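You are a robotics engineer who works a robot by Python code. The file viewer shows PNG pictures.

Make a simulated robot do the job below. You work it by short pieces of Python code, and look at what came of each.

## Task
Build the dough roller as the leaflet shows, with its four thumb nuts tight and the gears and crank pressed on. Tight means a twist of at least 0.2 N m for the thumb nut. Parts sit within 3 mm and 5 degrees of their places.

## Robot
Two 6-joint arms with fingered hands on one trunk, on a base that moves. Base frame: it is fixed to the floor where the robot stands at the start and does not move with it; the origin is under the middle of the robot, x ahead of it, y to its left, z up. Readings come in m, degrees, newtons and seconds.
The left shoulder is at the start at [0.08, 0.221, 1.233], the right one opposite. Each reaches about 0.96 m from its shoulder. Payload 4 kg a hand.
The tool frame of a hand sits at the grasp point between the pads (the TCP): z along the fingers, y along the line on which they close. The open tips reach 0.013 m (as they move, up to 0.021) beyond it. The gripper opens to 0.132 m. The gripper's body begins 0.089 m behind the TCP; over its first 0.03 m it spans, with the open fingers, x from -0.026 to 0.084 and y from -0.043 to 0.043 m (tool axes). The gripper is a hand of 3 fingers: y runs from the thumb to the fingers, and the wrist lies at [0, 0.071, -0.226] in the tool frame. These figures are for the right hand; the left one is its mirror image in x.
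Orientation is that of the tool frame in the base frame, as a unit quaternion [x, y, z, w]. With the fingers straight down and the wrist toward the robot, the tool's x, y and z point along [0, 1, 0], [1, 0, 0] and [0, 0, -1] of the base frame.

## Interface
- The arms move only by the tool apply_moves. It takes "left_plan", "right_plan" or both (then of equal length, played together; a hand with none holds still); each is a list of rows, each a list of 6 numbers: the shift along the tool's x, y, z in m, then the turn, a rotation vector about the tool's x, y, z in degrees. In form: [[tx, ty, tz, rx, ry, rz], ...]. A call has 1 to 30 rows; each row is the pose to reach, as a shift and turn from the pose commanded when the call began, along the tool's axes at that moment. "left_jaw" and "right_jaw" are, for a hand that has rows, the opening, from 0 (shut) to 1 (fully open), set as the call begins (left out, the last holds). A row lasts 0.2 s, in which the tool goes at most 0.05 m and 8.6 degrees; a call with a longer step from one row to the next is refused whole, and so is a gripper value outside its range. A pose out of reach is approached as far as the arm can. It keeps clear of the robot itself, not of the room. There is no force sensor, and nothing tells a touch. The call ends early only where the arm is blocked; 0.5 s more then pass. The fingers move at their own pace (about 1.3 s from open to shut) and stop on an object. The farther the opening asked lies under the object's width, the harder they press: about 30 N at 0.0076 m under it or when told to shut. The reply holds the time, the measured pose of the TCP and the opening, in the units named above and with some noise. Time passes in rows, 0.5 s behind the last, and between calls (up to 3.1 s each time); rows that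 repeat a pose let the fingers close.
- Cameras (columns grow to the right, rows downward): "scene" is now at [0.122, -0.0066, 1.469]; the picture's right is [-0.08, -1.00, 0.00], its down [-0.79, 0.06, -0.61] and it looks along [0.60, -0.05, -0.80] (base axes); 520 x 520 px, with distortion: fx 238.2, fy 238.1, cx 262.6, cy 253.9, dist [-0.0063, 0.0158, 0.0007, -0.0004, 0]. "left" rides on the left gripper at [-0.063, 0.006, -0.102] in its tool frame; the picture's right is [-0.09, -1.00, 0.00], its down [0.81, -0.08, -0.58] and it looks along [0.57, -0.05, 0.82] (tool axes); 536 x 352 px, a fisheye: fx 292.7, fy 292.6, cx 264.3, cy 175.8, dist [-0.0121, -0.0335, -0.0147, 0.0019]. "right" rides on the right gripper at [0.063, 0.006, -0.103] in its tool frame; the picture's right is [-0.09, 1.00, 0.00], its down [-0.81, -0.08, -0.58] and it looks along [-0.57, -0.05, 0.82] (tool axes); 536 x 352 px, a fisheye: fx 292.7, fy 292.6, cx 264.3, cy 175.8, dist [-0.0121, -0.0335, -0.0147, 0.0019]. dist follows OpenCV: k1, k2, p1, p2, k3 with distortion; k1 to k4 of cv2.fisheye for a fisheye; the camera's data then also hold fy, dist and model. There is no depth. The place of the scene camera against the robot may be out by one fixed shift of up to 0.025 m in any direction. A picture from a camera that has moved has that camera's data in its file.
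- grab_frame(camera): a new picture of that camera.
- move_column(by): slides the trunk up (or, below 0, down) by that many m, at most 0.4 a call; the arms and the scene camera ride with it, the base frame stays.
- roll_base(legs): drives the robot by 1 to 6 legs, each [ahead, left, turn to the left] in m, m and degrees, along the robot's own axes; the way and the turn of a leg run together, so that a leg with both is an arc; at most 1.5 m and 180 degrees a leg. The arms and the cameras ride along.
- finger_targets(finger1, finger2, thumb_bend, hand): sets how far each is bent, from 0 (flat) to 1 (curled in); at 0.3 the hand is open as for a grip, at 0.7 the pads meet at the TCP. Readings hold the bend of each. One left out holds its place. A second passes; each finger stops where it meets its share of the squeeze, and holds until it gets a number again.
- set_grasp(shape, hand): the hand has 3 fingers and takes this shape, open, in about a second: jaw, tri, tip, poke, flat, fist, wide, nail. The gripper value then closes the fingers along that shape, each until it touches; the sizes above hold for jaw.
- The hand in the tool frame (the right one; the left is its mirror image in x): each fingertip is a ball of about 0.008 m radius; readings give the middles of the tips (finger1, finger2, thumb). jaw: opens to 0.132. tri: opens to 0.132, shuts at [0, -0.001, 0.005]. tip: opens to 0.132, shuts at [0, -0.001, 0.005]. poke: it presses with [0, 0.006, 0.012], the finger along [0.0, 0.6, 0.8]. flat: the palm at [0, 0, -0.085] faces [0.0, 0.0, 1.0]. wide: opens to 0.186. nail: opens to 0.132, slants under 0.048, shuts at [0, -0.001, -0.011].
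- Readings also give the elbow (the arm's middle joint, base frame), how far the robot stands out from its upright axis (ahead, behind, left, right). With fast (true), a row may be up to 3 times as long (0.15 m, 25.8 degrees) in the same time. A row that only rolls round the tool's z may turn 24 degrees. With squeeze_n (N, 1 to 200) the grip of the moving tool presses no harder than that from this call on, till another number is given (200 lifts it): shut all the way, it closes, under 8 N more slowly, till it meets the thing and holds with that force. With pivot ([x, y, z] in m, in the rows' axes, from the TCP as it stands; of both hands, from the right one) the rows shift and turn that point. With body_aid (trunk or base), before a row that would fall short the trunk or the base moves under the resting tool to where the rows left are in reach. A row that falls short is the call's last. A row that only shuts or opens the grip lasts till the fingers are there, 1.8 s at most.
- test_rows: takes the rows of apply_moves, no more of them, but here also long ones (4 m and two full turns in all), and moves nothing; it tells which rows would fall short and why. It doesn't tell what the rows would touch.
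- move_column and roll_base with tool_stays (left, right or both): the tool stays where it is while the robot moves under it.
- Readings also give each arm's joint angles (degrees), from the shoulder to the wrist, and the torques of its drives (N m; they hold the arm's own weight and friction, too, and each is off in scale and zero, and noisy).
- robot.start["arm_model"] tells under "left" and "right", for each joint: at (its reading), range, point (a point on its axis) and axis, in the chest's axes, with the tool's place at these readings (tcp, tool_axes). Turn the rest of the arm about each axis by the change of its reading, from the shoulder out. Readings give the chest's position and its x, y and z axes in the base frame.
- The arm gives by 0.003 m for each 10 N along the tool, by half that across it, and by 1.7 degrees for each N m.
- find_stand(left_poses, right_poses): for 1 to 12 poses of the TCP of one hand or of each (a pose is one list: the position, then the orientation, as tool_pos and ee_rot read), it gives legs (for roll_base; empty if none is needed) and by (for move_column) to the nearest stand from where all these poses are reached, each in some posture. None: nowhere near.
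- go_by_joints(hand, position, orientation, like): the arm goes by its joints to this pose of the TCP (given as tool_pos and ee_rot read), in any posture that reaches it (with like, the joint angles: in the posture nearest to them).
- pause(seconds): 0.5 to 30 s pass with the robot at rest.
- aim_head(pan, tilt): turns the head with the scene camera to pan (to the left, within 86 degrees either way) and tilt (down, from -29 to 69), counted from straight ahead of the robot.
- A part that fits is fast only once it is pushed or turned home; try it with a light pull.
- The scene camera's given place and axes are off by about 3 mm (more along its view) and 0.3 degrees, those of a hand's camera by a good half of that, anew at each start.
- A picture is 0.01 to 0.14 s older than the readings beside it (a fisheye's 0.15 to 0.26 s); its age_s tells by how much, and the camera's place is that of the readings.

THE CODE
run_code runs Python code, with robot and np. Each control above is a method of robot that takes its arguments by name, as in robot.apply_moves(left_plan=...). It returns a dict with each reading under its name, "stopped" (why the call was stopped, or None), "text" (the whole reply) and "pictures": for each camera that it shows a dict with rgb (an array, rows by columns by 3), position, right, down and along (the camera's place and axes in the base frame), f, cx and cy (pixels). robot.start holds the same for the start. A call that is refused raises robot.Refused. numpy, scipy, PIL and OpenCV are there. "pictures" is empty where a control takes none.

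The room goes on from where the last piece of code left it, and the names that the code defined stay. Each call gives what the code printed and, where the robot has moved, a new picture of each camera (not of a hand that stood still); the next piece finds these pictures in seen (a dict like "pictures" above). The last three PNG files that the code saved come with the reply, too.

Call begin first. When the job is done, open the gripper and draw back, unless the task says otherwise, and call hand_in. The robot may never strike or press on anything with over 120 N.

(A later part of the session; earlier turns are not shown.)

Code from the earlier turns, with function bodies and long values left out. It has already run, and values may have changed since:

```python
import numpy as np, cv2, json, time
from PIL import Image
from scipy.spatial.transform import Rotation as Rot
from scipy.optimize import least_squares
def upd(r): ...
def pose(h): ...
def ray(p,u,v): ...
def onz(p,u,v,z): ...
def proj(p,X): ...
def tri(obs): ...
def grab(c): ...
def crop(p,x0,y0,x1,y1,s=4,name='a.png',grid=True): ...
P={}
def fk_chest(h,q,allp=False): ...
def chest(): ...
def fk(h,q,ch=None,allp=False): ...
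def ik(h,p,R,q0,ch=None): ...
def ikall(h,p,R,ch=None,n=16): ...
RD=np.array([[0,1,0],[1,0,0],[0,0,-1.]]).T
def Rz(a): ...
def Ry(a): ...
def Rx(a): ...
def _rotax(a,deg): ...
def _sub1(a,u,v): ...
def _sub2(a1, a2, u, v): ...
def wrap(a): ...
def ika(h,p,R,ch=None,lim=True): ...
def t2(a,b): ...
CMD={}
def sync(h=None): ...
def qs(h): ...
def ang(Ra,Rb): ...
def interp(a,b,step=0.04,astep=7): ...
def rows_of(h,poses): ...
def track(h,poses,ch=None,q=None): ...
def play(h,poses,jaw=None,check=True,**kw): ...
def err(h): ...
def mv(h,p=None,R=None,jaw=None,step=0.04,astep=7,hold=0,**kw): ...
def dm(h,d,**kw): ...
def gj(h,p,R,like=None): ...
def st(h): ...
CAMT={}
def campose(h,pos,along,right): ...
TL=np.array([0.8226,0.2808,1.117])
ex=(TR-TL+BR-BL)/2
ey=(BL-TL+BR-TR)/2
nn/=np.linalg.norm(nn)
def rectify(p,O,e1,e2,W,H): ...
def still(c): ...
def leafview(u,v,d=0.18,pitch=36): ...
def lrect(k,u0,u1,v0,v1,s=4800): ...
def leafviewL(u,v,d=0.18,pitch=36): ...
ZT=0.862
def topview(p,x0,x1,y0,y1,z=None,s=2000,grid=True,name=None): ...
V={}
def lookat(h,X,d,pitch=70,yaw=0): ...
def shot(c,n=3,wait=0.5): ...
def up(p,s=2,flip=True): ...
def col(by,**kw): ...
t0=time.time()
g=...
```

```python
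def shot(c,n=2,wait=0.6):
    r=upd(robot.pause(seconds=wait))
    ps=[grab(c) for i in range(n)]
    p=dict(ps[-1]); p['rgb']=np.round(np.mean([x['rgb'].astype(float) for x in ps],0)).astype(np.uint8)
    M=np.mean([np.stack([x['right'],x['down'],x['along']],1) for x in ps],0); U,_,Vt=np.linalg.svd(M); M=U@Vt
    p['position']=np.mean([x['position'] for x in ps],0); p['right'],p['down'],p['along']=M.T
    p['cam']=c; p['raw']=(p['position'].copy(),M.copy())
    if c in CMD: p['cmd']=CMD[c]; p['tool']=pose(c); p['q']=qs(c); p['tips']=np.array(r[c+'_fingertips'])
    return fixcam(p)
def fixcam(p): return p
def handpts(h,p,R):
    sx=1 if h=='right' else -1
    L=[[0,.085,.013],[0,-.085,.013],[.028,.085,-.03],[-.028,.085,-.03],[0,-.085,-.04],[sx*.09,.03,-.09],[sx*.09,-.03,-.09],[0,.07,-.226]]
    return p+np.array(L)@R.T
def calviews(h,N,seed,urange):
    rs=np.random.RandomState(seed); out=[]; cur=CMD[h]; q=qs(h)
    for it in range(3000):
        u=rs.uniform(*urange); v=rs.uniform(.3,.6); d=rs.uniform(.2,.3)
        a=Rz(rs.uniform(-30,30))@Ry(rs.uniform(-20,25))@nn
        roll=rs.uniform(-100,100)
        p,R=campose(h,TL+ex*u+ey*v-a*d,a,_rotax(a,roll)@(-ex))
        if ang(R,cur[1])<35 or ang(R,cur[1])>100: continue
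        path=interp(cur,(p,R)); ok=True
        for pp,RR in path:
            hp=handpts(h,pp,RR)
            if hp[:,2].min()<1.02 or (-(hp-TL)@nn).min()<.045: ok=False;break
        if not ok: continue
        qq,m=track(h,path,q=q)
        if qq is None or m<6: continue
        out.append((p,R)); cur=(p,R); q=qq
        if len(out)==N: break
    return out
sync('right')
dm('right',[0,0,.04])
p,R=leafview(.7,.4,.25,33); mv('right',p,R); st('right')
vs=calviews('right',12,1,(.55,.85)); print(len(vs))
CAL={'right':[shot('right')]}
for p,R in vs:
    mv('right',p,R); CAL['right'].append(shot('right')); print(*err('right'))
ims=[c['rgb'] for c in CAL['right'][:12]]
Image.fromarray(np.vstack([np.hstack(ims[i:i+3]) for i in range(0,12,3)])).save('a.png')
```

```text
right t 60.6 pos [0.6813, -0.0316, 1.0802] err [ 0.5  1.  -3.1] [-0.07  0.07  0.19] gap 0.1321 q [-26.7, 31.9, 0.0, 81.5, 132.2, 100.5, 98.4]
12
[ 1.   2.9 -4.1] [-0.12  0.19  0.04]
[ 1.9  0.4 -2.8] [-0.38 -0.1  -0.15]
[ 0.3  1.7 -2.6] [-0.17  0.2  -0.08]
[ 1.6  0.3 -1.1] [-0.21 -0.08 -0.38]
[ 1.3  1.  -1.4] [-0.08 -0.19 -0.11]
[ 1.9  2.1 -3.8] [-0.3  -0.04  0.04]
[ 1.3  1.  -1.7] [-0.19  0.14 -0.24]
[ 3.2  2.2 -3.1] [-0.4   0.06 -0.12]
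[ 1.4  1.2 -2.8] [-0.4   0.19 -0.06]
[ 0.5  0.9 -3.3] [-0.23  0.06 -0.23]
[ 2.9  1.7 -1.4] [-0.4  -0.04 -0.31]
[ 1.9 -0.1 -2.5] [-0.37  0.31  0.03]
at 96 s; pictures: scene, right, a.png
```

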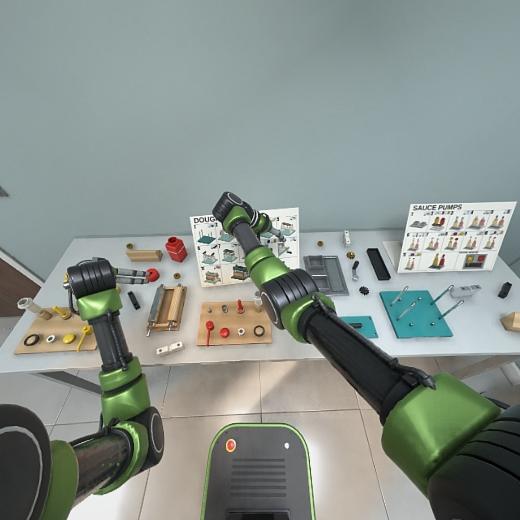

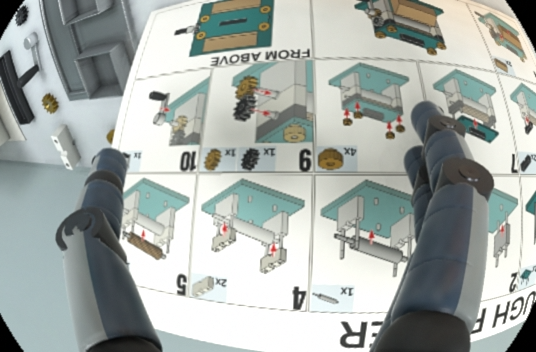

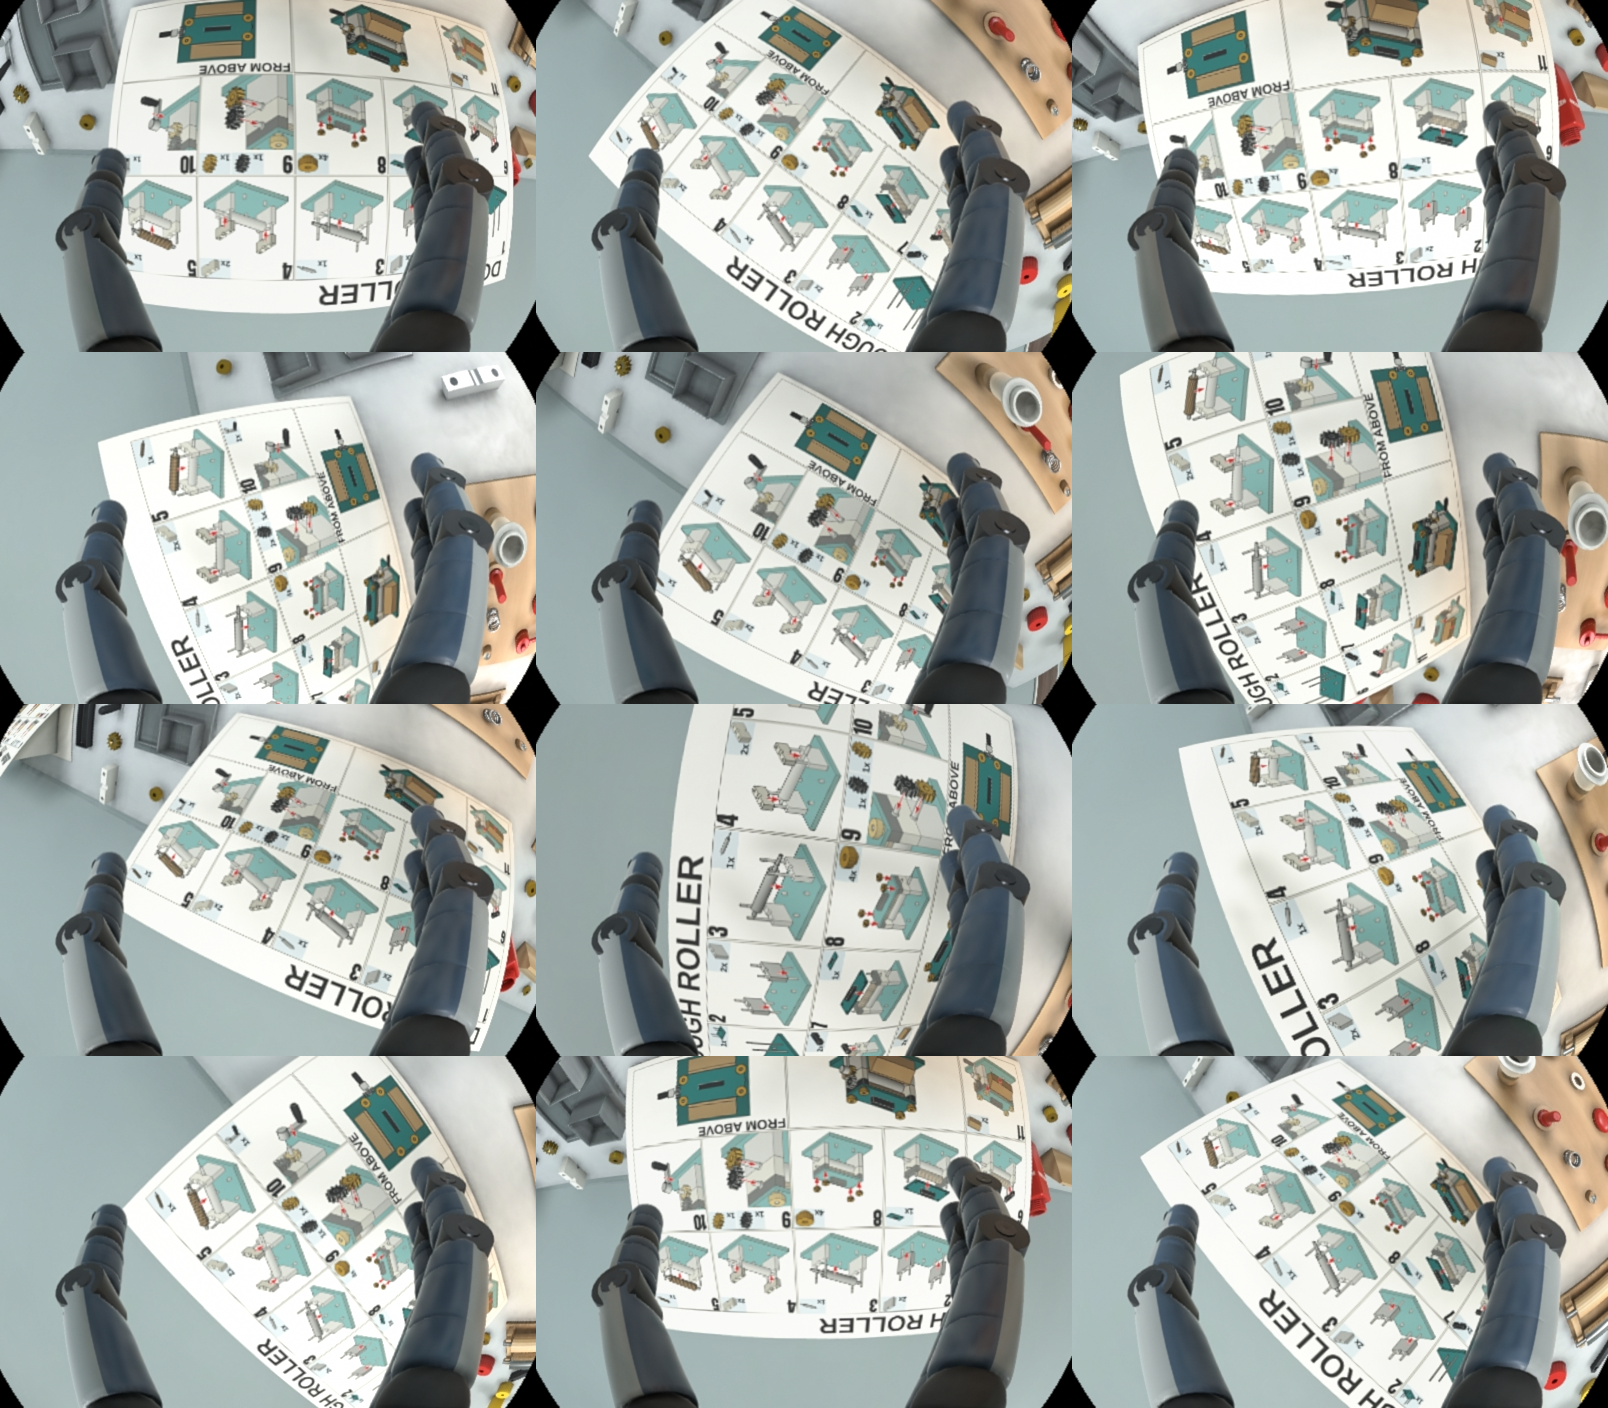

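```python
mv('right',*leafview(.7,.4,.25,33)); mv('right',[.5,-.35,1.12],Ry(-25)@Rz(100)@RD)
sync('left')
p,R=leafviewL(.3,.4,.25,33); mv('left',p,R); st('left')
vs=calviews('left',12,2,(.2,.5)); print(len(vs))
CAL['left']=[shot('left')]
for p,R in vs:
    mv('left',p,R); CAL['left'].append(shot('left'))
mv('left',*leafviewL(.3,.4,.25,33)); mv('left',[.5,.4,1.12],Ry(-25)@Rz(-100)@RD)
for h in CAL:
    T=[]
    for c in CAL[h]:
        p,R=c['tool']; T.append(np.r_[R.T@(c['raw'][0]-p)*1000,np.degrees(Rot.from_matrix(CAMT[h][1].T@R.T@c['raw'][1]).as_rotvec())])
    T=np.array(T); print(h,T.mean(0),T.std(0))
```

```text
left t 102.2 pos [0.6598, 0.1371, 1.083] err [-1.7  1.1  2.2] [0.11 0.18 0.08] gap 0.1318 q [-18.1, 26.5, 0.0, 91.2, -48.5, -106.1, -81.8]
12
right [  62.5687    6.0125 -102.0093   -0.0867   -0.0228   -0.0822] [0.7736 0.8185 0.7358 0.059  0.0893 0.0716]
left [ -63.2215    5.1029 -102.0576   -0.0318    0.1353    0.031 ] [0.7821 0.6752 0.874  0.0563 0.1075 0.0916]
at 144 s; pictures: scene, right, left
```

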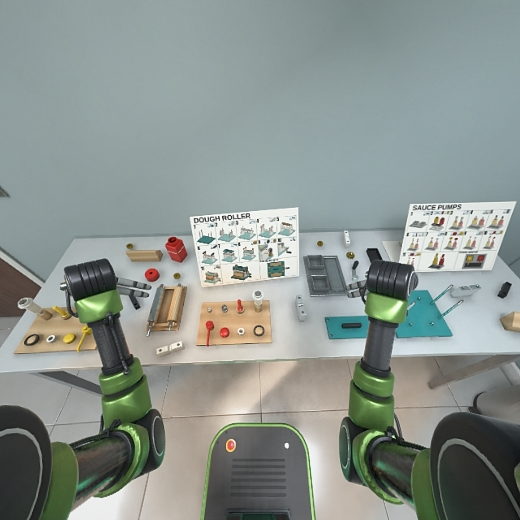

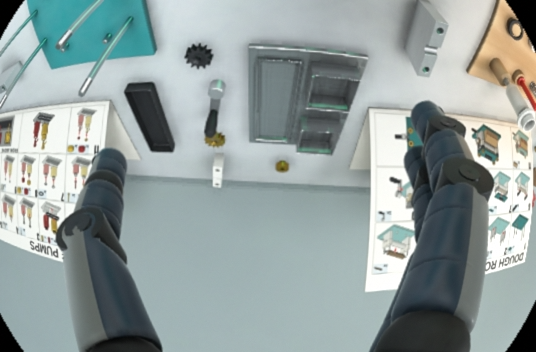

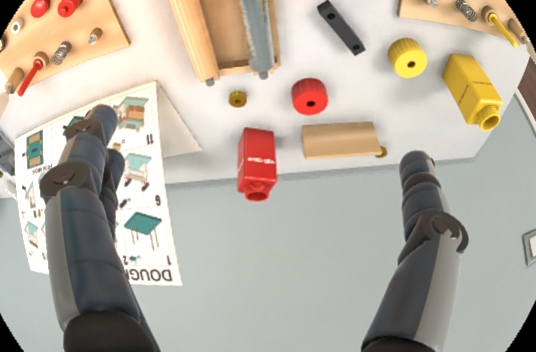

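```python
def fingermask(h):
    m=np.ones((352,536),np.uint8)
    if h=='right':
        polys=[[(45,200),(85,140),(135,140),(135,260),(175,352),(60,352)],[(395,140),(405,92),(450,92),(505,170),(500,352),(360,352),(400,250)]]
    else:
        polys=[[(30,170),(80,95),(125,95),(135,160),(125,250),(170,352),(40,352)],[(390,140),(445,140),(480,220),(460,352),(350,352),(390,260)]]
    for p in polys: cv2.fillPoly(m,[np.array(p,np.int32)],0)
    yy,xx=np.mgrid[:352,:536]; m[np.hypot(xx-264,yy-176)>265]=0
    m[:3]=0;m[-3:]=0
    return m
W,H=840,600
allv=CAL['right']+CAL['left']; rect=[];msk=[]
for c in allv:
    g=cv2.cvtColor(rectify(c,TL,ex,ey,W,H),cv2.COLOR_RGB2GRAY).astype(np.float32)
    d=dict(c); d['rgb']=fingermask(c['cam'])*255; m=rectify(d,TL,ex,ey,W,H)>250
    rect.append(cv2.GaussianBlur(g,(0,0),1.5)); msk.append(m)
hw=18
valid=[cv2.erode(m.astype(np.uint8),np.ones((2*hw+21,2*hw+21)),borderValue=0)>0 for m in msk]
feats=[]; taken=np.ones((H,W),np.uint8)
for ri in (0,13,2,15):
    f=cv2.goodFeaturesToTrack(rect[ri],80,0.05,28,mask=(valid[ri]*taken).astype(np.uint8),blockSize=15)
    if f is None: continue
    for x,y in f[:,0].astype(int): feats.append((ri,x,y)); cv2.circle(taken,(int(x),int(y)),28,0,-1)
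obs=[]
for fi,(ri,x,y) in enumerate(feats):
    T=rect[ri][y-hw:y+hw+1,x-hw:x+hw+1]
    for vi in range(len(allv)):
        if not valid[vi][y,x]: continue
        s=10; Rm=cv2.matchTemplate(rect[vi][y-hw-s:y+hw+s+1,x-hw-s:x+hw+s+1],T,cv2.TM_CCOEFF_NORMED)
        j,i=np.unravel_index(Rm.argmax(),Rm.shape)
        if Rm[j,i]<.9 or min(i,j)<1 or max(i,j)>2*s-1: continue
        dx=.5*(Rm[j,i-1]-Rm[j,i+1])/(Rm[j,i-1]-2*Rm[j,i]+Rm[j,i+1]); dy=.5*(Rm[j-1,i]-Rm[j+1,i])/(Rm[j-1,i]-2*Rm[j,i]+Rm[j+1,i])
        X=TL+ex*(x+i-s+dx+.5)/W+ey*(y+j-s+dy+.5)/H
        obs.append((fi,vi,*proj(allv[vi],X)[0]))
obs=np.array(obs); print(len(feats),len(obs),np.bincount(obs[:,1].astype(int)))
X0=np.array([TL+ex*(x+.5)/W+ey*(y+.5)/H for ri,x,y in feats])
def withpose(c,pos,M):
    d=dict(c); d['position']=pos; d['right'],d['down'],d['along']=M.T; return d
FI=obs[:,0].astype(int);VI=obs[:,1].astype(int)
def solve(src):
    def cams(x):
        out=[]
        for c in allv:
            k=0 if c['cam']=='right' else 6
            if src=='cam': pos,M=c['raw']
            else: p,R=c['tool']; pos=p+R@CAMT[c['cam']][0]; M=R@CAMT[c['cam']][1]
            out.append(withpose(c,pos+M@x[k:k+3]*1e-3,M@Rot.from_rotvec(np.radians(x[k+3:k+6])).as_matrix()))
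        return out
    def f(x):
        cs=cams(x); X=X0+x[12:].reshape(-1,3)*1e-3; r=np.zeros((len(obs),2))
        for vi,c in enumerate(cs):
            k=VI==vi
            if k.any(): r[k]=proj(c,X[FI[k]])-obs[k,2:]
        return np.r_[r.ravel(),x[12:]*.01]
    s=least_squares(f,np.zeros(12+X0.size),loss='soft_l1',f_scale=.5,max_nfev=12)
    r=s.fun[:2*len(obs)].reshape(-1,2); print(src,s.x[:6],s.x[6:12],'rms',np.sqrt((r**2).mean()),'med',np.median(np.abs(r)))
    print(np.round([r[VI==vi].mean(0) for vi in range(len(allv))],2).T)
    return s,cams(s.x)
sc,cc=solve('cam'); stl,ct=solve('tool')
```

```text
174 1189 [88 71 63 70 65 72 33 45  3 39 90 30 63 77  9 14 35 60 14 10 42 44 27 12 43 70]
cam [ 0.0436 -1.0309 -0.3893 -0.2242  0.0485 -0.0003] [-0.0645  0.9858 -1.9938  0.2736  0.1948  0.2064] rms 0.8279770947989802 med 0.2511273693555012
[[-0.04  0.14  0.59  0.43  0.2  -0.09 -0.33 -0.16 -0.46 -0.2  -0.37 -0.64 -0.08  0.42 -1.54 -0.89 -0.11 -0.03  0.04 -1.68 -0.68  0.14 -0.25 -0.96
   0.1  -0.35]
 [ 0.09  0.22 -0.98 -0.04  0.38 -0.23  0.3   0.12  0.29  0.06 -0.1   0.18 -0.11 -0.16 -0.36  0.8   1.58 -0.13 -0.19 -0.76  1.3   0.27  0.12 -0.48
  -0.14 -0.5 ]]
tool [ 2.6116  1.3413  0.5633  0.0733 -0.657  -0.5875] [ 1.6347 -2.9821 -1.6272 -0.4339  0.0423  0.0286] rms 0.7650314215369449 med 0.34028082182899766
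[[ 0.1  -0.93  0.1  -1.02  0.36  0.5   0.22 -0.35  0.38  0.45 -0.42  0.78  0.78 -0.05 -0.11 -1.07 -0.12  0.73  0.49 -0.61 -0.23  0.18 -0.   -1.35
  -0.85  0.27]
 [ 0.19  0.19  0.2  -0.34 -0.26  0.09 -0.02 -0.02  0.02 -0.18  0.39  0.31 -0.11  0.55 -0.81  1.47  0.76 -0.36  1.28 -0.03 -0.98  1.19 -0.42 -0.38
  -0.62 -0.34]]
at 144 s; pictures: none, as the robot has not moved
```

```python
from scipy.sparse import lil_matrix
NV=len(allv)
def tcam(c):
    p,R=c['tool']; return p+R@CAMT[c['cam']][0],R@CAMT[c['cam']][1]
def app(pm,x): return pm[0]+pm[1]@x[:3]*1e-3,pm[1]@Rot.from_rotvec(np.radians(x[3:6])).as_matrix()
def dif(a,b): return np.r_[(a[0]-b[0])*1000,np.degrees(Rot.from_matrix(a[1]@b[1].T).as_rotvec())]
good=[vi for vi in range(NV) if (VI==vi).sum()>=9]
def f(x,full=False):
    X=X0+x[24+6*NV:].reshape(-1,3)*1e-3; r=np.zeros((len(obs),2)); d1=[];d2=[]
    for vi,c in enumerate(allv):
        pm=app(c['raw'],x[24+6*vi:30+6*vi]); k=VI==vi
        if k.any(): r[k]=proj(withpose(c,*pm),X[FI[k]])-obs[k,2:]
        o=0 if c['cam']=='right' else 6
        d1.append(dif(app(c['raw'],x[o:o+6]),pm)); d2.append(dif(app(tcam(c),x[12+o:18+o]),pm))
    d1=np.array(d1);d2=np.array(d2); w=np.array([1/.6]*3+[1/.1]*3)
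    if full: return r,d1,d2
    return np.r_[r.ravel()/.15,(d1*w).ravel(),(d2*w).ravel(),x[24+6*NV:]*.05]
n=24+6*NV+X0.size; J=lil_matrix((2*len(obs)+12*NV+X0.size,n),dtype=int)
for i in range(len(obs)):
    J[2*i:2*i+2,24+6*VI[i]:30+6*VI[i]]=1; J[2*i:2*i+2,24+6*NV+3*FI[i]:27+6*NV+3*FI[i]]=1
for vi in range(NV):
    for b in (0,6*NV):
        a=2*len(obs)+b+6*vi; J[a:a+6,:24]=1; J[a:a+6,24+6*vi:30+6*vi]=1
for i in range(X0.size): J[2*len(obs)+12*NV+i,24+6*NV+i]=1
from scipy.optimize._numdiff import approx_derivative,group_columns
grp=group_columns(J)
x=np.zeros(n)
for it in range(12):
    r=f(x); Jm=approx_derivative(f,x,abs_step=1e-4,method='2-point',sparsity=(J,grp)).toarray()
    w=np.ones(len(r)); 
    if it>1: w[:2*len(obs)]=1/np.sqrt(1+(r[:2*len(obs)]/1.5)**2)
    x-=np.linalg.solve((Jm*w[:,None]**2).T@Jm,(Jm*w[:,None]**2).T@r)
r,d1,d2=f(x,True); print('px',np.sqrt((r**2).mean()),np.median(np.abs(r)))
print(x[:24].reshape(4,6)); print('cam',d1[good].std(0)); print('tool',d2[good].std(0))
print(np.round(np.hstack([d1,d2]),2))
```

```text
px 0.1475401358391877 0.03726513770914153
[[ 0.8286  0.0571 -0.2082 -0.0664 -0.1747 -0.1367]
 [-0.1474 -0.2606 -1.7444 -0.064   0.1419  0.1524]
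 [ 0.5139  0.5525 -0.3625 -0.1532 -0.1975 -0.2188]
 [ 0.5229 -1.2033 -1.7535 -0.0956  0.2772  0.1835]]
cam [0.6379 0.4667 0.3129 0.0479 0.0545 0.048 ]
tool [0.4386 0.4597 0.6627 0.0496 0.0593 0.067 ]
[[-0.86 -0.05  0.27 -0.07 -0.03  0.01 -0.12 -0.37 -0.25 -0.01 -0.02  0.04]
 [ 0.61 -0.24 -0.32 -0.01  0.04 -0.01  0.13  0.76 -0.75  0.05  0.13 -0.04]
 [ 0.74 -1.2   0.62  0.01 -0.03 -0.02  0.15  0.28 -0.6   0.03 -0.06 -0.12]
 [-0.02  0.1  -0.29  0.07 -0.1  -0.1  -0.67  0.53  0.04 -0.04  0.09  0.08]
 [-0.33 -0.23 -0.48 -0.05 -0.05 -0.03 -0.13  0.04  1.21 -0.05 -0.   -0.08]
 [-0.08  0.81  0.06  0.    0.04 -0.08 -0.22 -0.88  0.32  0.05 -0.02  0.  ]
 [-0.72 -0.34  0.13  0.01  0.03  0.07  0.39 -0.   -1.08  0.01 -0.06  0.03]
 [ 0.29  0.34 -0.23  0.01  0.12  0.02 -0.53 -0.48 -0.2   0.02 -0.    0.07]
 [-0.71  0.25  0.42 -0.03  0.01 -0.05  0.56  0.01 -0.2   0.04  0.01  0.05]
 [-0.11 -0.2  -0.06 -0.04  0.01  0.11 -0.13  0.06  0.51 -0.03 -0.01 -0.06]
 [ 0.02  0.03  0.09 -0.01  0.03 -0.01  0.25  0.46 -0.35  0.07  0.07 -0.04]
 [-0.35  0.05 -0.47  0.01  0.   -0.02  0.54 -0.15  0.16 -0.01  0.03 -0.05]
 [-0.02  0.31 -0.01 -0.07 -0.01  0.02 -0.07 -1.08  0.62 -0.05  0.05  0.11]
 [ 0.62 -0.7   0.35  0.02 -0.06  0.07  0.16  0.2  -0.72 -0.06 -0.03 -0.  ]
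 [-0.19  0.12 -0.34 -0.   -0.1  -0.03 -0.55 -0.43  0.79 -0.03  0.11  0.02]
 [-0.8   0.54  0.32 -0.08  0.09  0.02 -0.63  0.59 -0.43  0.07  0.04  0.06]
 [-1.05  1.04  0.03  0.14  0.05 -0.04  0.15  0.25 -0.01  0.05  0.09  0.16]
 [ 0.7  -0.04  0.06  0.03 -0.03 -0.04  0.36 -0.47 -0.61  0.1   0.   -0.08]
 [ 0.22  0.24  0.27 -0.08 -0.02 -0.07 -0.32 -0.56 -0.69 -0.01 -0.03  0.02]
 [ 0.49  0.19  0.25 -0.04  0.02  0.04  0.32  0.23 -0.88  0.03 -0.08  0.06]
 [-1.05  0.55 -0.04 -0.04  0.05  0.03  0.48 -0.1   1.11  0.09 -0.07 -0.07]
 [ 0.11 -0.31  0.3   0.01 -0.08 -0.02 -0.84 -0.08  1.   -0.1   0.04  0.04]
 [ 0.11  0.5  -0.09 -0.03  0.03  0.02 -0.66 -0.55  0.28  0.02 -0.04  0.  ]
 [-0.76 -0.47 -0.28  0.02  0.06  0.01  0.91 -0.09 -0.48 -0.02 -0.03 -0.03]
 [-0.16  0.28  0.69  0.03 -0.04 -0.03  0.13  0.47  0.79 -0.02 -0.07  0.08]
 [ 1.74 -0.08 -0.39  0.   -0.04  0.06  0.38 -0.38  0.55  0.06  0.06 -0.03]]
at 144 s; pictures: none, as the robot has not moved
```

```python
CALX=x[:24].reshape(4,6).copy()
MOUNT={h:app(CAMT[h],CALX[2+i]) for i,h in enumerate(('right','left'))}
def avgpose(a,b,w=.5):
    return a[0]*(1-w)+b[0]*w, a[1]@Rot.from_rotvec(Rot.from_matrix(a[1].T@b[1]).as_rotvec()*w).as_matrix()
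def cam2tool(h,pm): R=pm[1]@MOUNT[h][1].T; return pm[0]-R@MOUNT[h][0],R
def tool2cam(h,pr): return pr[0]+pr[1]@MOUNT[h][0],pr[1]@MOUNT[h][1]
def fixcam(p):
    h=p['cam']
    if h=='scene': return p
    a=app(p['raw'],CALX[0 if h=='right' else 1]); b=tool2cam(h,p['tool']); pm=avgpose(a,b)
    p=withpose(p,*pm); p['T']=cam2tool(h,pm); return p
def campose(h,pos,along,right):
    a=np.array(along,float);a/=np.linalg.norm(a); x=np.array(right,float);x-=a*(a@x);x/=np.linalg.norm(x)
    return cam2tool(h,(np.array(pos,float),np.stack([x,np.cross(a,x),a],1)))
def est(h):
    p=shot(h,1,.5); return p['T']
def goto(h,p,R,n=2,tol=.0007,**kw):
    p=np.array(p,float); mv(h,p,R,**kw)
    for i in range(n):
        T=est(h); CMD[h]=T
        if np.linalg.norm(T[0]-p)<tol and ang(T[1],R)<.15: break
        mv(h,p,R)
def roll(dx,dy,turn=0,**kw):
    r=upd(robot.roll_base(legs=[[float(dx),float(dy),float(turn)]],**kw)); sync(); print('base',r['robot x, y, heading'],r['chest position'],r['chest axes'][0],r['stands out']); return r
for k in V: V[k]['position']=app(V[k]['raw'],CALX[0])[0]; V[k]['right'],V[k]['down'],V[k]['along']=app(V[k]['raw'],CALX[0])[1].T
print('bin',onz(P['s4'],490,410,0.0),onz(seen['scene'],470,395,0.0))
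col(.05)
roll(0,-.3)
```

```text
bin [ 0.3455 -1.4103  0.    ] [ 0.4133 -1.2998  0.    ]
base [0.0004, -0.2996, -0.4] [0.0019, -0.2996, 1.5314] [1.0, -0.0047, -0.0018] [0.526, 0.29, 0.486, 0.438]
at 148 s; pictures: scene, right, left
```

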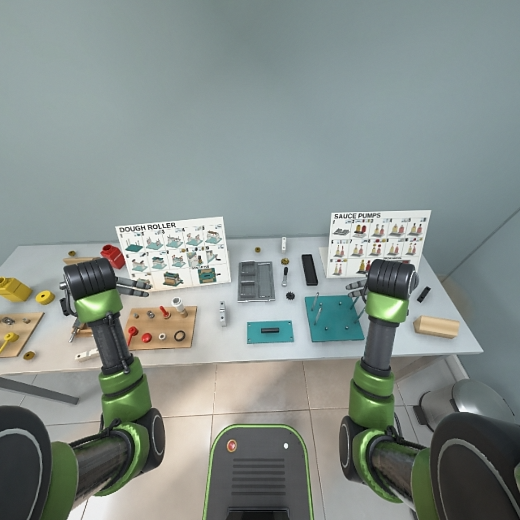

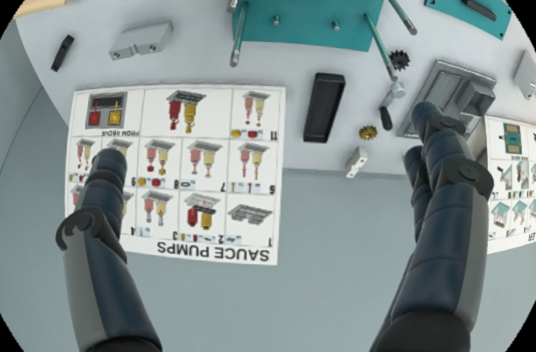

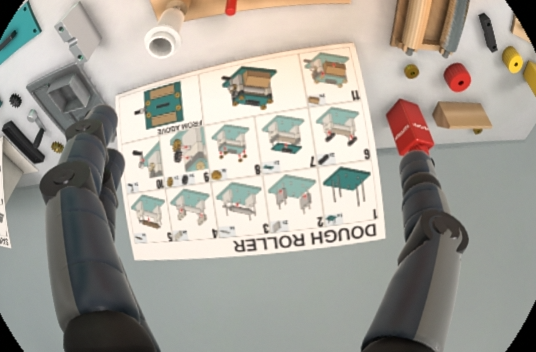

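```python
B=[]
for X,d,pi,yw in (([.55,-.595,.95],.25,55,0),([.55,-.51,.97],.19,50,0),([.55,-.51,.97],.19,45,35),([.55,-.675,.97],.19,45,-25),([.55,-.675,.97],.19,50,20)):
    p,R=lookat('right',X,d,pi,yw); print(p,handpts('right',p,R)[:,2].min(),track('right',interp(CMD['right'],(p,R))))
```

```text
[ 0.4692 -0.5956  1.0524] 1.0390302810017868 (array([  0.5519,   3.66  ,   0.    , 112.8556, 138.3587, 106.4684,  67.8675]), np.float64(8.531639603167719))
[ 0.4992 -0.5106  1.019 ] 1.00568543011852 (array([-11.6415,   4.752 ,   0.    , 105.4723, 137.589 , 105.4713,  84.212 ]), np.float64(9.528746243420414))
[ 0.5054 -0.542   1.0144] 1.0005274121924945 (array([ -1.8526,  -3.3876,   0.    , 113.3381, 153.9382,  77.0601,  53.1082]), np.float64(10.061808718670989))
[ 0.5    -0.6524  1.0144] 1.0005274121924945 (array([  6.6578,   5.9791,   0.    , 102.6892, 136.5055, 104.7795,  93.2074]), np.float64(10.220470372812997))
[ 0.5024 -0.693   1.019 ] 1.00568543011852 (array([ 16.8503,   3.3671,   0.    , 107.1641, 153.7789,  79.2653,  46.9212]), np.float64(10.221098126101765))
at 148 s; pictures: none, as the robot has not moved
```

```python
c=shot('right')
print(tri([(V['c'],171,259),(c,234,63)]))
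for X,d,pi,yw in (([.55,-.595,.95],.25,55,0),):
    p,R=lookat('right',X,d,pi,yw); mv('right',p,R); B.append(shot('right'))
crop(B[0],100,40,430,310,4.5)
```

```text
(array([ 0.5724, -0.6801,  1.0137]), [array([-0.5, -0.7]), array([0.4, 0.6])])
at 150 s; pictures: scene, right, a.png
```

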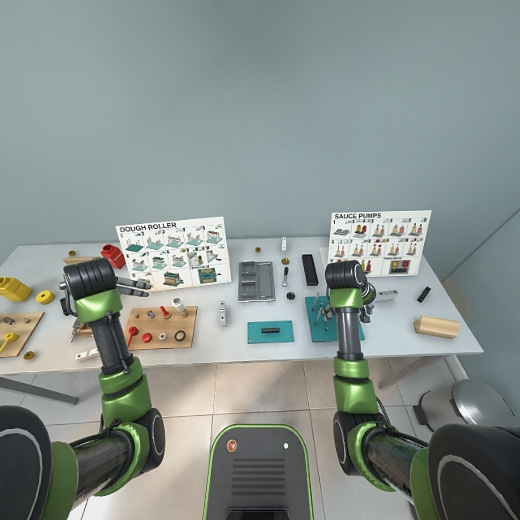

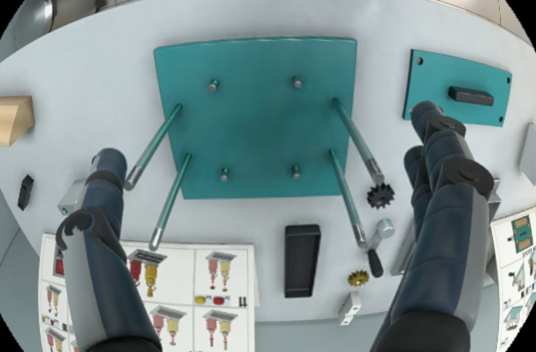

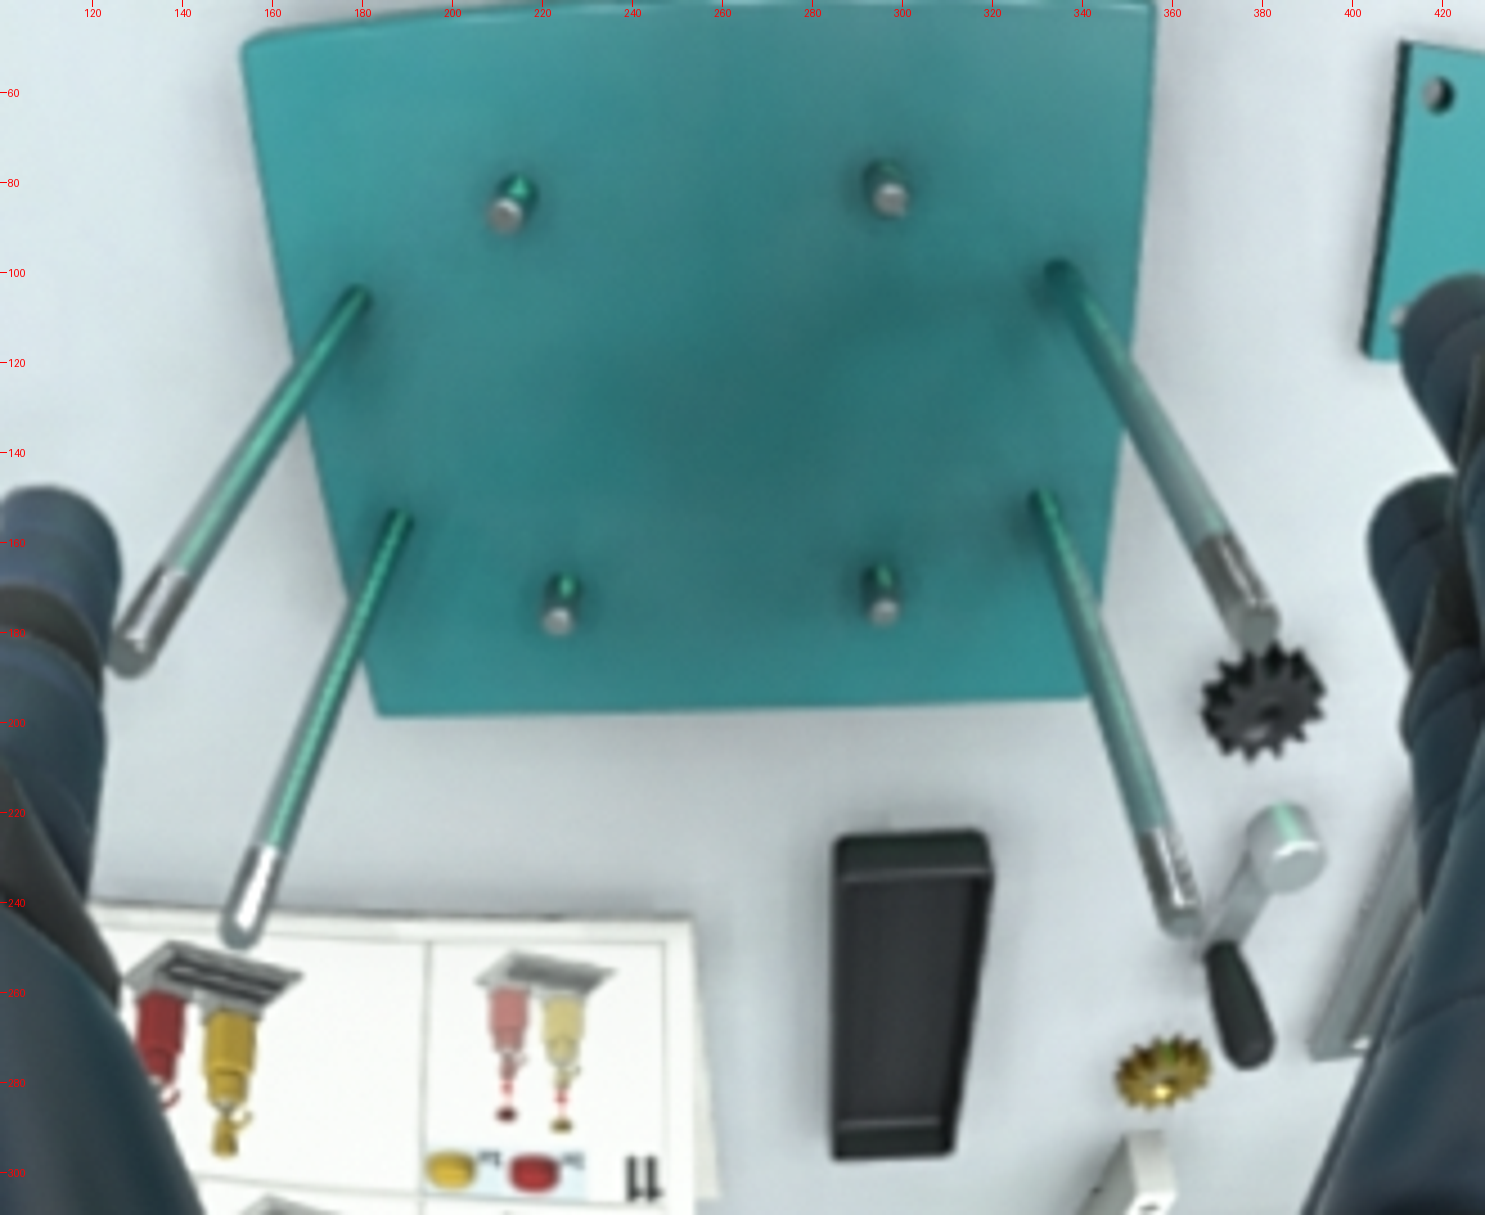

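```python
for X,d,pi,yw in (([.55,-.51,1.0],.19,48,0),([.55,-.51,1.0],.19,45,35),([.55,-.675,1.0],.19,42,-20),([.55,-.675,1.0],.19,50,25)):
    p,R=lookat('right',X,d,pi,yw); assert handpts('right',p,R)[:,2].min()>1.028
    mv('right',p,R); B.append(shot('right'))
ims=[np.array(crop(b,130,20,400,300,3,None)) for b in B[1:]]
Image.fromarray(np.vstack([np.hstack(ims[:2]),np.hstack(ims[2:])])).save('a.png')
```

```text
Traceback (most recent call last):
  File "code24", line 3, in <module>
    p,R=lookat('right',X,d,pi,yw); assert handpts('right',p,R)[:,2].min()>1.028
                                          ^^^^^^^^^^^^^^^^^^^^^^^^^^^^^^^^^^^^^
AssertionError
at 155 s; pictures: scene, right
```

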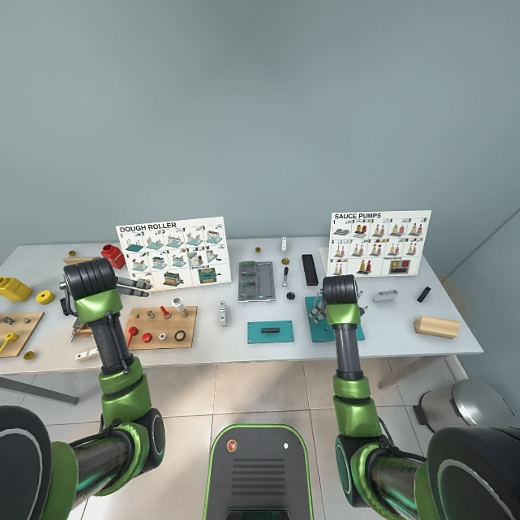

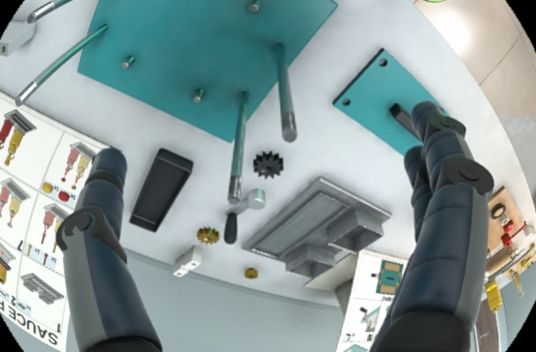

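```python
for X,d,pi,yw in (([.55,-.675,1.0],.2,45,-20),([.55,-.675,1.0],.19,50,25)):
    p,R=lookat('right',X,d,pi,yw); assert handpts('right',p,R)[:,2].min()>1.028
    mv('right',p,R); B.append(shot('right'))
ims=[np.array(crop(b,210,90,330,230,6,None)) for b in B[1:]]
Image.fromarray(np.vstack([np.hstack(ims[:2]),np.hstack(ims[2:])])).save('a.png')
```

```text
at 161 s; pictures: scene, right, a.png
```

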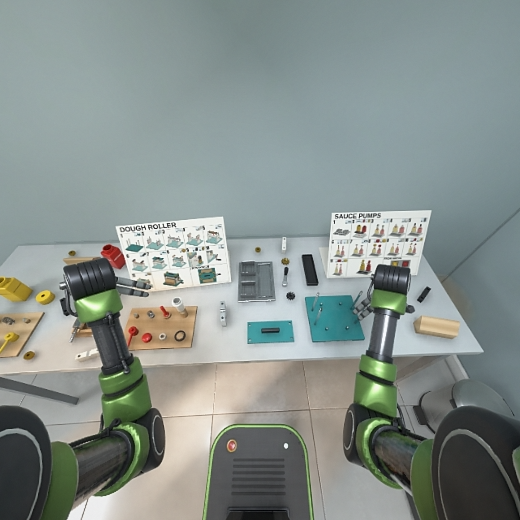

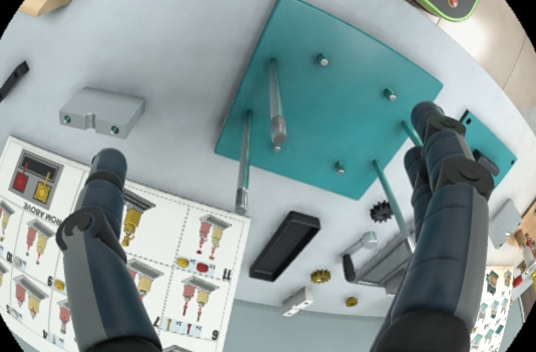

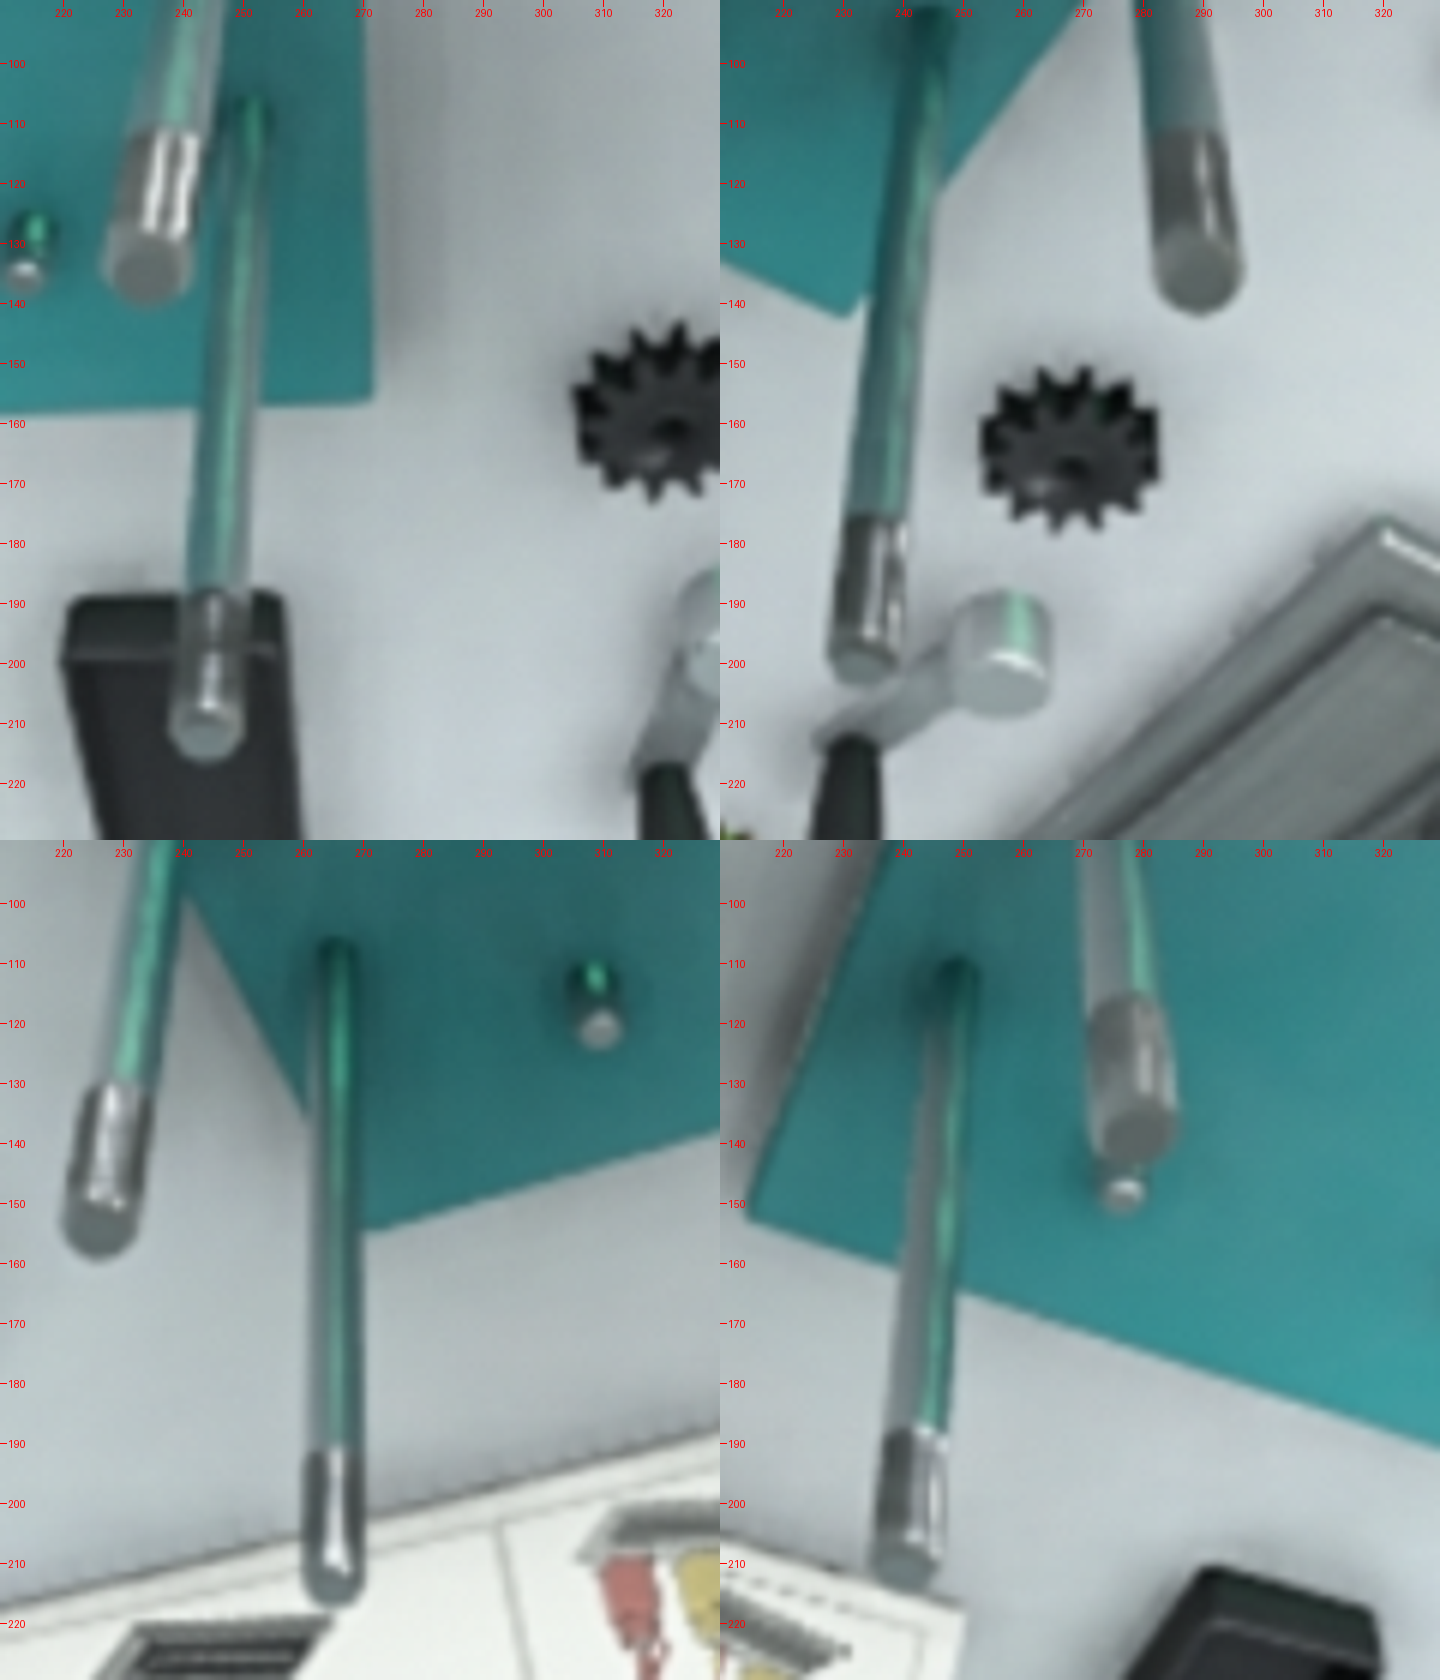

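```python
from scipy.ndimage import map_coordinates
from PIL import ImageDraw
def unit(v): v=np.array(v,float); return v/np.linalg.norm(v)
def seg(A,B,n=10,m=.08):
    A=np.array(A,float);B=np.array(B,float); t=np.linspace(m,1-m,n)[:,None]
    return A+(B-A)*t,np.tile(unit(B-A),(n,1))
def circ(C,N,r,n=20,a0=0,a1=360,ref=None):
    N=unit(N); e1=np.array(ref,float) if ref is not None else (np.array([1.,0,0]) if abs(N[0])<.8 else np.array([0,1.,0]))
    e1=unit(e1-N*(N@e1)); e2=np.cross(N,e1); a=np.radians(a0+(a1-a0)*(np.arange(n)+.5)/n)[:,None]
    return np.array(C)+r*(np.cos(a)*e1+np.sin(a)*e2),-np.sin(a)*e1+np.cos(a)*e2
def cyl(c,A,B,r,n=10,m=.05):
    A=np.array(A,float);B=np.array(B,float); ax=unit(B-A); v=c['position']-A; v=v-ax*(ax@v); d=np.linalg.norm(v); v/=d; w=np.cross(ax,v)
    ca=r/d; sa=np.sqrt(1-ca*ca); o=[seg(A+r*(ca*v+s*sa*w),B+r*(ca*v+s*sa*w),n,m) for s in (1,-1)]
    return cat(o)
def cat(L): return np.vstack([l[0] for l in L]),np.vstack([l[1] for l in L])
def pnorm(c,X,T):
    a=proj(c,X); t=proj(c,X+T*1e-4)-a; t/=np.linalg.norm(t,axis=1)[:,None]+1e-12
    return a,np.stack([-t[:,1],t[:,0]],1),t
def findedge(c,a,nrm,t,k,thr=3):
    if 'fl' not in c: c['fl']=[cv2.GaussianBlur(c['rgb'][...,i].astype(np.float32),(0,0),.5) for i in range(3)]
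    s=np.arange(-k-1,k+1.01,.25); prof=0
    for o in (-.7,0,.7):
        q=a[:,None,:]+nrm[:,None,:]*s[None,:,None]+t[:,None,:]*o
        prof=prof+np.stack([map_coordinates(f,[q[...,1],q[...,0]],order=1,mode='nearest') for f in c['fl']],-1)/3
    g=np.linalg.norm(prof[:,4:]-prof[:,:-4],axis=-1); ss=s[2:-2]
    pk=(g[:,1:-1]>=g[:,:-2])&(g[:,1:-1]>g[:,2:]); sc=g[:,1:-1]*pk*np.exp(-.5*(ss[1:-1]/(k*.8))**2)
    i=sc.argmax(1)+1; r=np.arange(len(a)); den=g[r,i-1]-2*g[r,i]+g[r,i+1]
    off=ss[i]+.125*(g[r,i-1]-g[r,i+1])/np.where(np.abs(den)>1e-6,den,-1)
    Hh,Ww=c['rgb'].shape[:2]
    ok=(sc.max(1)>thr)&(a[:,0]>2)&(a[:,1]>2)&(a[:,0]<Ww-3)&(a[:,1]<Hh-3)
    if 'mask' in c: ok&=c['mask'][np.clip(a[:,1].astype(int),0,Hh-1),np.clip(a[:,0].astype(int),0,Ww-1)]>0
    return a+nrm*off[:,None],ok,g[r,i]
def fit(model,x0,views,sig,ks=(4,3,2,1.5,1.5),free=True,show=True,thr=3,ps=(.35,.04)):
    # model(x,c)->(X,T); sig: prior sd of params
    x0=np.array(x0,float); sig=np.array(sig,float); nx=len(x0); nv=len(views)
    z=np.zeros(nx+(6*nv if free else 0)); sc=np.r_[sig,np.tile([ps[0]]*3+[ps[1]]*3,nv)] if free else sig
    def vs(z):
        if not free: return views
        return [withpose(c,*app((c['position'],np.stack([c['right'],c['down'],c['along']],1)),(z*sc)[nx+6*i:nx+6*i+6])) for i,c in enumerate(views)]
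    for c in views:
        if 'fl' not in c: c['fl']=[cv2.GaussianBlur(c['rgb'][...,i].astype(np.float32),(0,0),.5) for i in range(3)]
    for k in ks:
        E=[]
        for c in vs(z):
            a,nr,t=pnorm(c,*model(x0+(z*sc)[:nx],c)); e,ok,g=findedge(c,a,nr,t,k,thr); E.append((e,nr,ok*np.minimum(1,np.sqrt(g/25))))
        def res(z):
            return np.concatenate([((proj(c,model(x0+(z*sc)[:nx],c)[0])-e)*nr).sum(1)*w for c,(e,nr,w) in zip(vs(z),E)])
        for it in range(3):
            r=res(z); Jm=np.stack([(res(z+np.eye(len(z))[i]*1e-3)-r)/1e-3 for i in range(len(z))],1) if it==0 else Jm
            w=1/(1+(r/(.25*k))**2)/.6**2
            Hs=(Jm*w[:,None]).T@Jm+np.eye(len(z)); z=z-np.linalg.solve(Hs,(Jm*w[:,None]).T@r+z)
    r=res(z); okk=np.concatenate([e[2] for e in E])>0; sd=(np.sqrt(np.diag(np.linalg.inv(Hs)))*sc)[:nx]
    xx=x0+(z*sc)[:nx]
    if show: print('fit',xx,'\n sd',sd,'med px %.2f n %d/%d'%(np.median(np.abs(r[okk])),okk.sum(),len(okk)))
    fit.views=vs(z); fit.sd=sd; fit.med=np.median(np.abs(r[okk]))
    return xx
def over(c,X,box=None,s=5,name=None,flip=False,colr=(255,0,0),pad=12,extra=None):
    a=proj(c,X); Hh,Ww=c['rgb'].shape[:2]
    if box is None: box=(max(0,int(a[:,0].min()-pad)),max(0,int(a[:,1].min()-pad)),min(Ww,int(a[:,0].max()+pad)),min(Hh,int(a[:,1].max()+pad)))
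    I=crop(c,*box,s,None,grid=not flip); D=ImageDraw.Draw(I)
    for pts,cl in [(a,colr)]+([(proj(c,extra),(0,0,255))] if extra is not None else []):
        for u,v in pts:
            U=(u-box[0]+.5)*s;Vv=(v-box[1]+.5)*s; D.ellipse([U-1,Vv-1,U+1,Vv+1],fill=cl)
    if flip: I=I.rotate(180)
    if name: I.save(name)
    return I
def tile(ims,name='a.png',cols=2):
    ims=[Image.fromarray(i) if isinstance(i,np.ndarray) else i for i in ims]
    w=max(i.width for i in ims);h=max(i.height for i in ims); rows=(len(ims)+cols-1)//cols
    I=Image.new('RGB',(w*min(cols,len(ims)),h*rows))
    for k,i in enumerate(ims): I.paste(i,((k%cols)*w,(k//cols)*h))
    I.save(name)
for b in B: b['mask']=fingermask('right')
NL=tri([(B[0],378.6,178.4),(B[1],234.3,134.8),(B[2],289.3,137.0)]);FL=tri([(B[0],361.9,243.9),(B[1],243.8,212.5),(B[2],233.2,200.5)])
NR=tri([(B[0],128.4,186.2),(B[3],226.2,155.0),(B[4],279.2,138.7)]);FR=tri([(B[0],152.8,247.3),(B[3],265.2,214.2),(B[4],240.3,210.8)])
for a in (NL,FL,NR,FR): print(a)
print(tri([(B[0],183.3,198.5),(B[4],214,152.3),(B[3],269.5,154.5)]))
print(tri([(B[1],271.5,156),(B[2],230.5,142.3)]))
print(tri([(B[0],223.3,177.3),(B[3],309.5,121),(B[4],276.5,149.5)]))
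```

```text
(array([ 0.5077, -0.5219,  1.0141]), [array([0.3, 1. ]), array([ 0.2, -0. ]), array([ 0.1, -1.4])])
(array([ 0.5675, -0.5199,  1.0147]), [array([0.5, 0.8]), array([ 0. , -0.4]), array([-0.3, -0.7])])
(array([ 0.5131, -0.682 ,  1.0146]), [array([-0.1, -0.4]), array([-0.2, -0.6]), array([-0.2,  1.1])])
(array([ 0.5731, -0.6799,  1.0143]), [array([ 0. , -0.1]), array([-0.2, -0.4]), array([-0.1,  0.6])])
(array([ 0.635 , -0.6967,  0.8782]), [array([-0.2, -0.4]), array([-0.1, -0. ]), array([0.4, 0.3])])
(array([ 0.6304, -0.4986,  0.8754]), [array([0. , 0.2]), array([ 0.1, -0.2])])
(array([ 0.5931, -0.6394,  0.8922]), [array([0.3, 0.3]), array([-0.2,  0.1]), array([ 0.1, -0.4])])
at 161 s; pictures: none, as the robot has not moved
```

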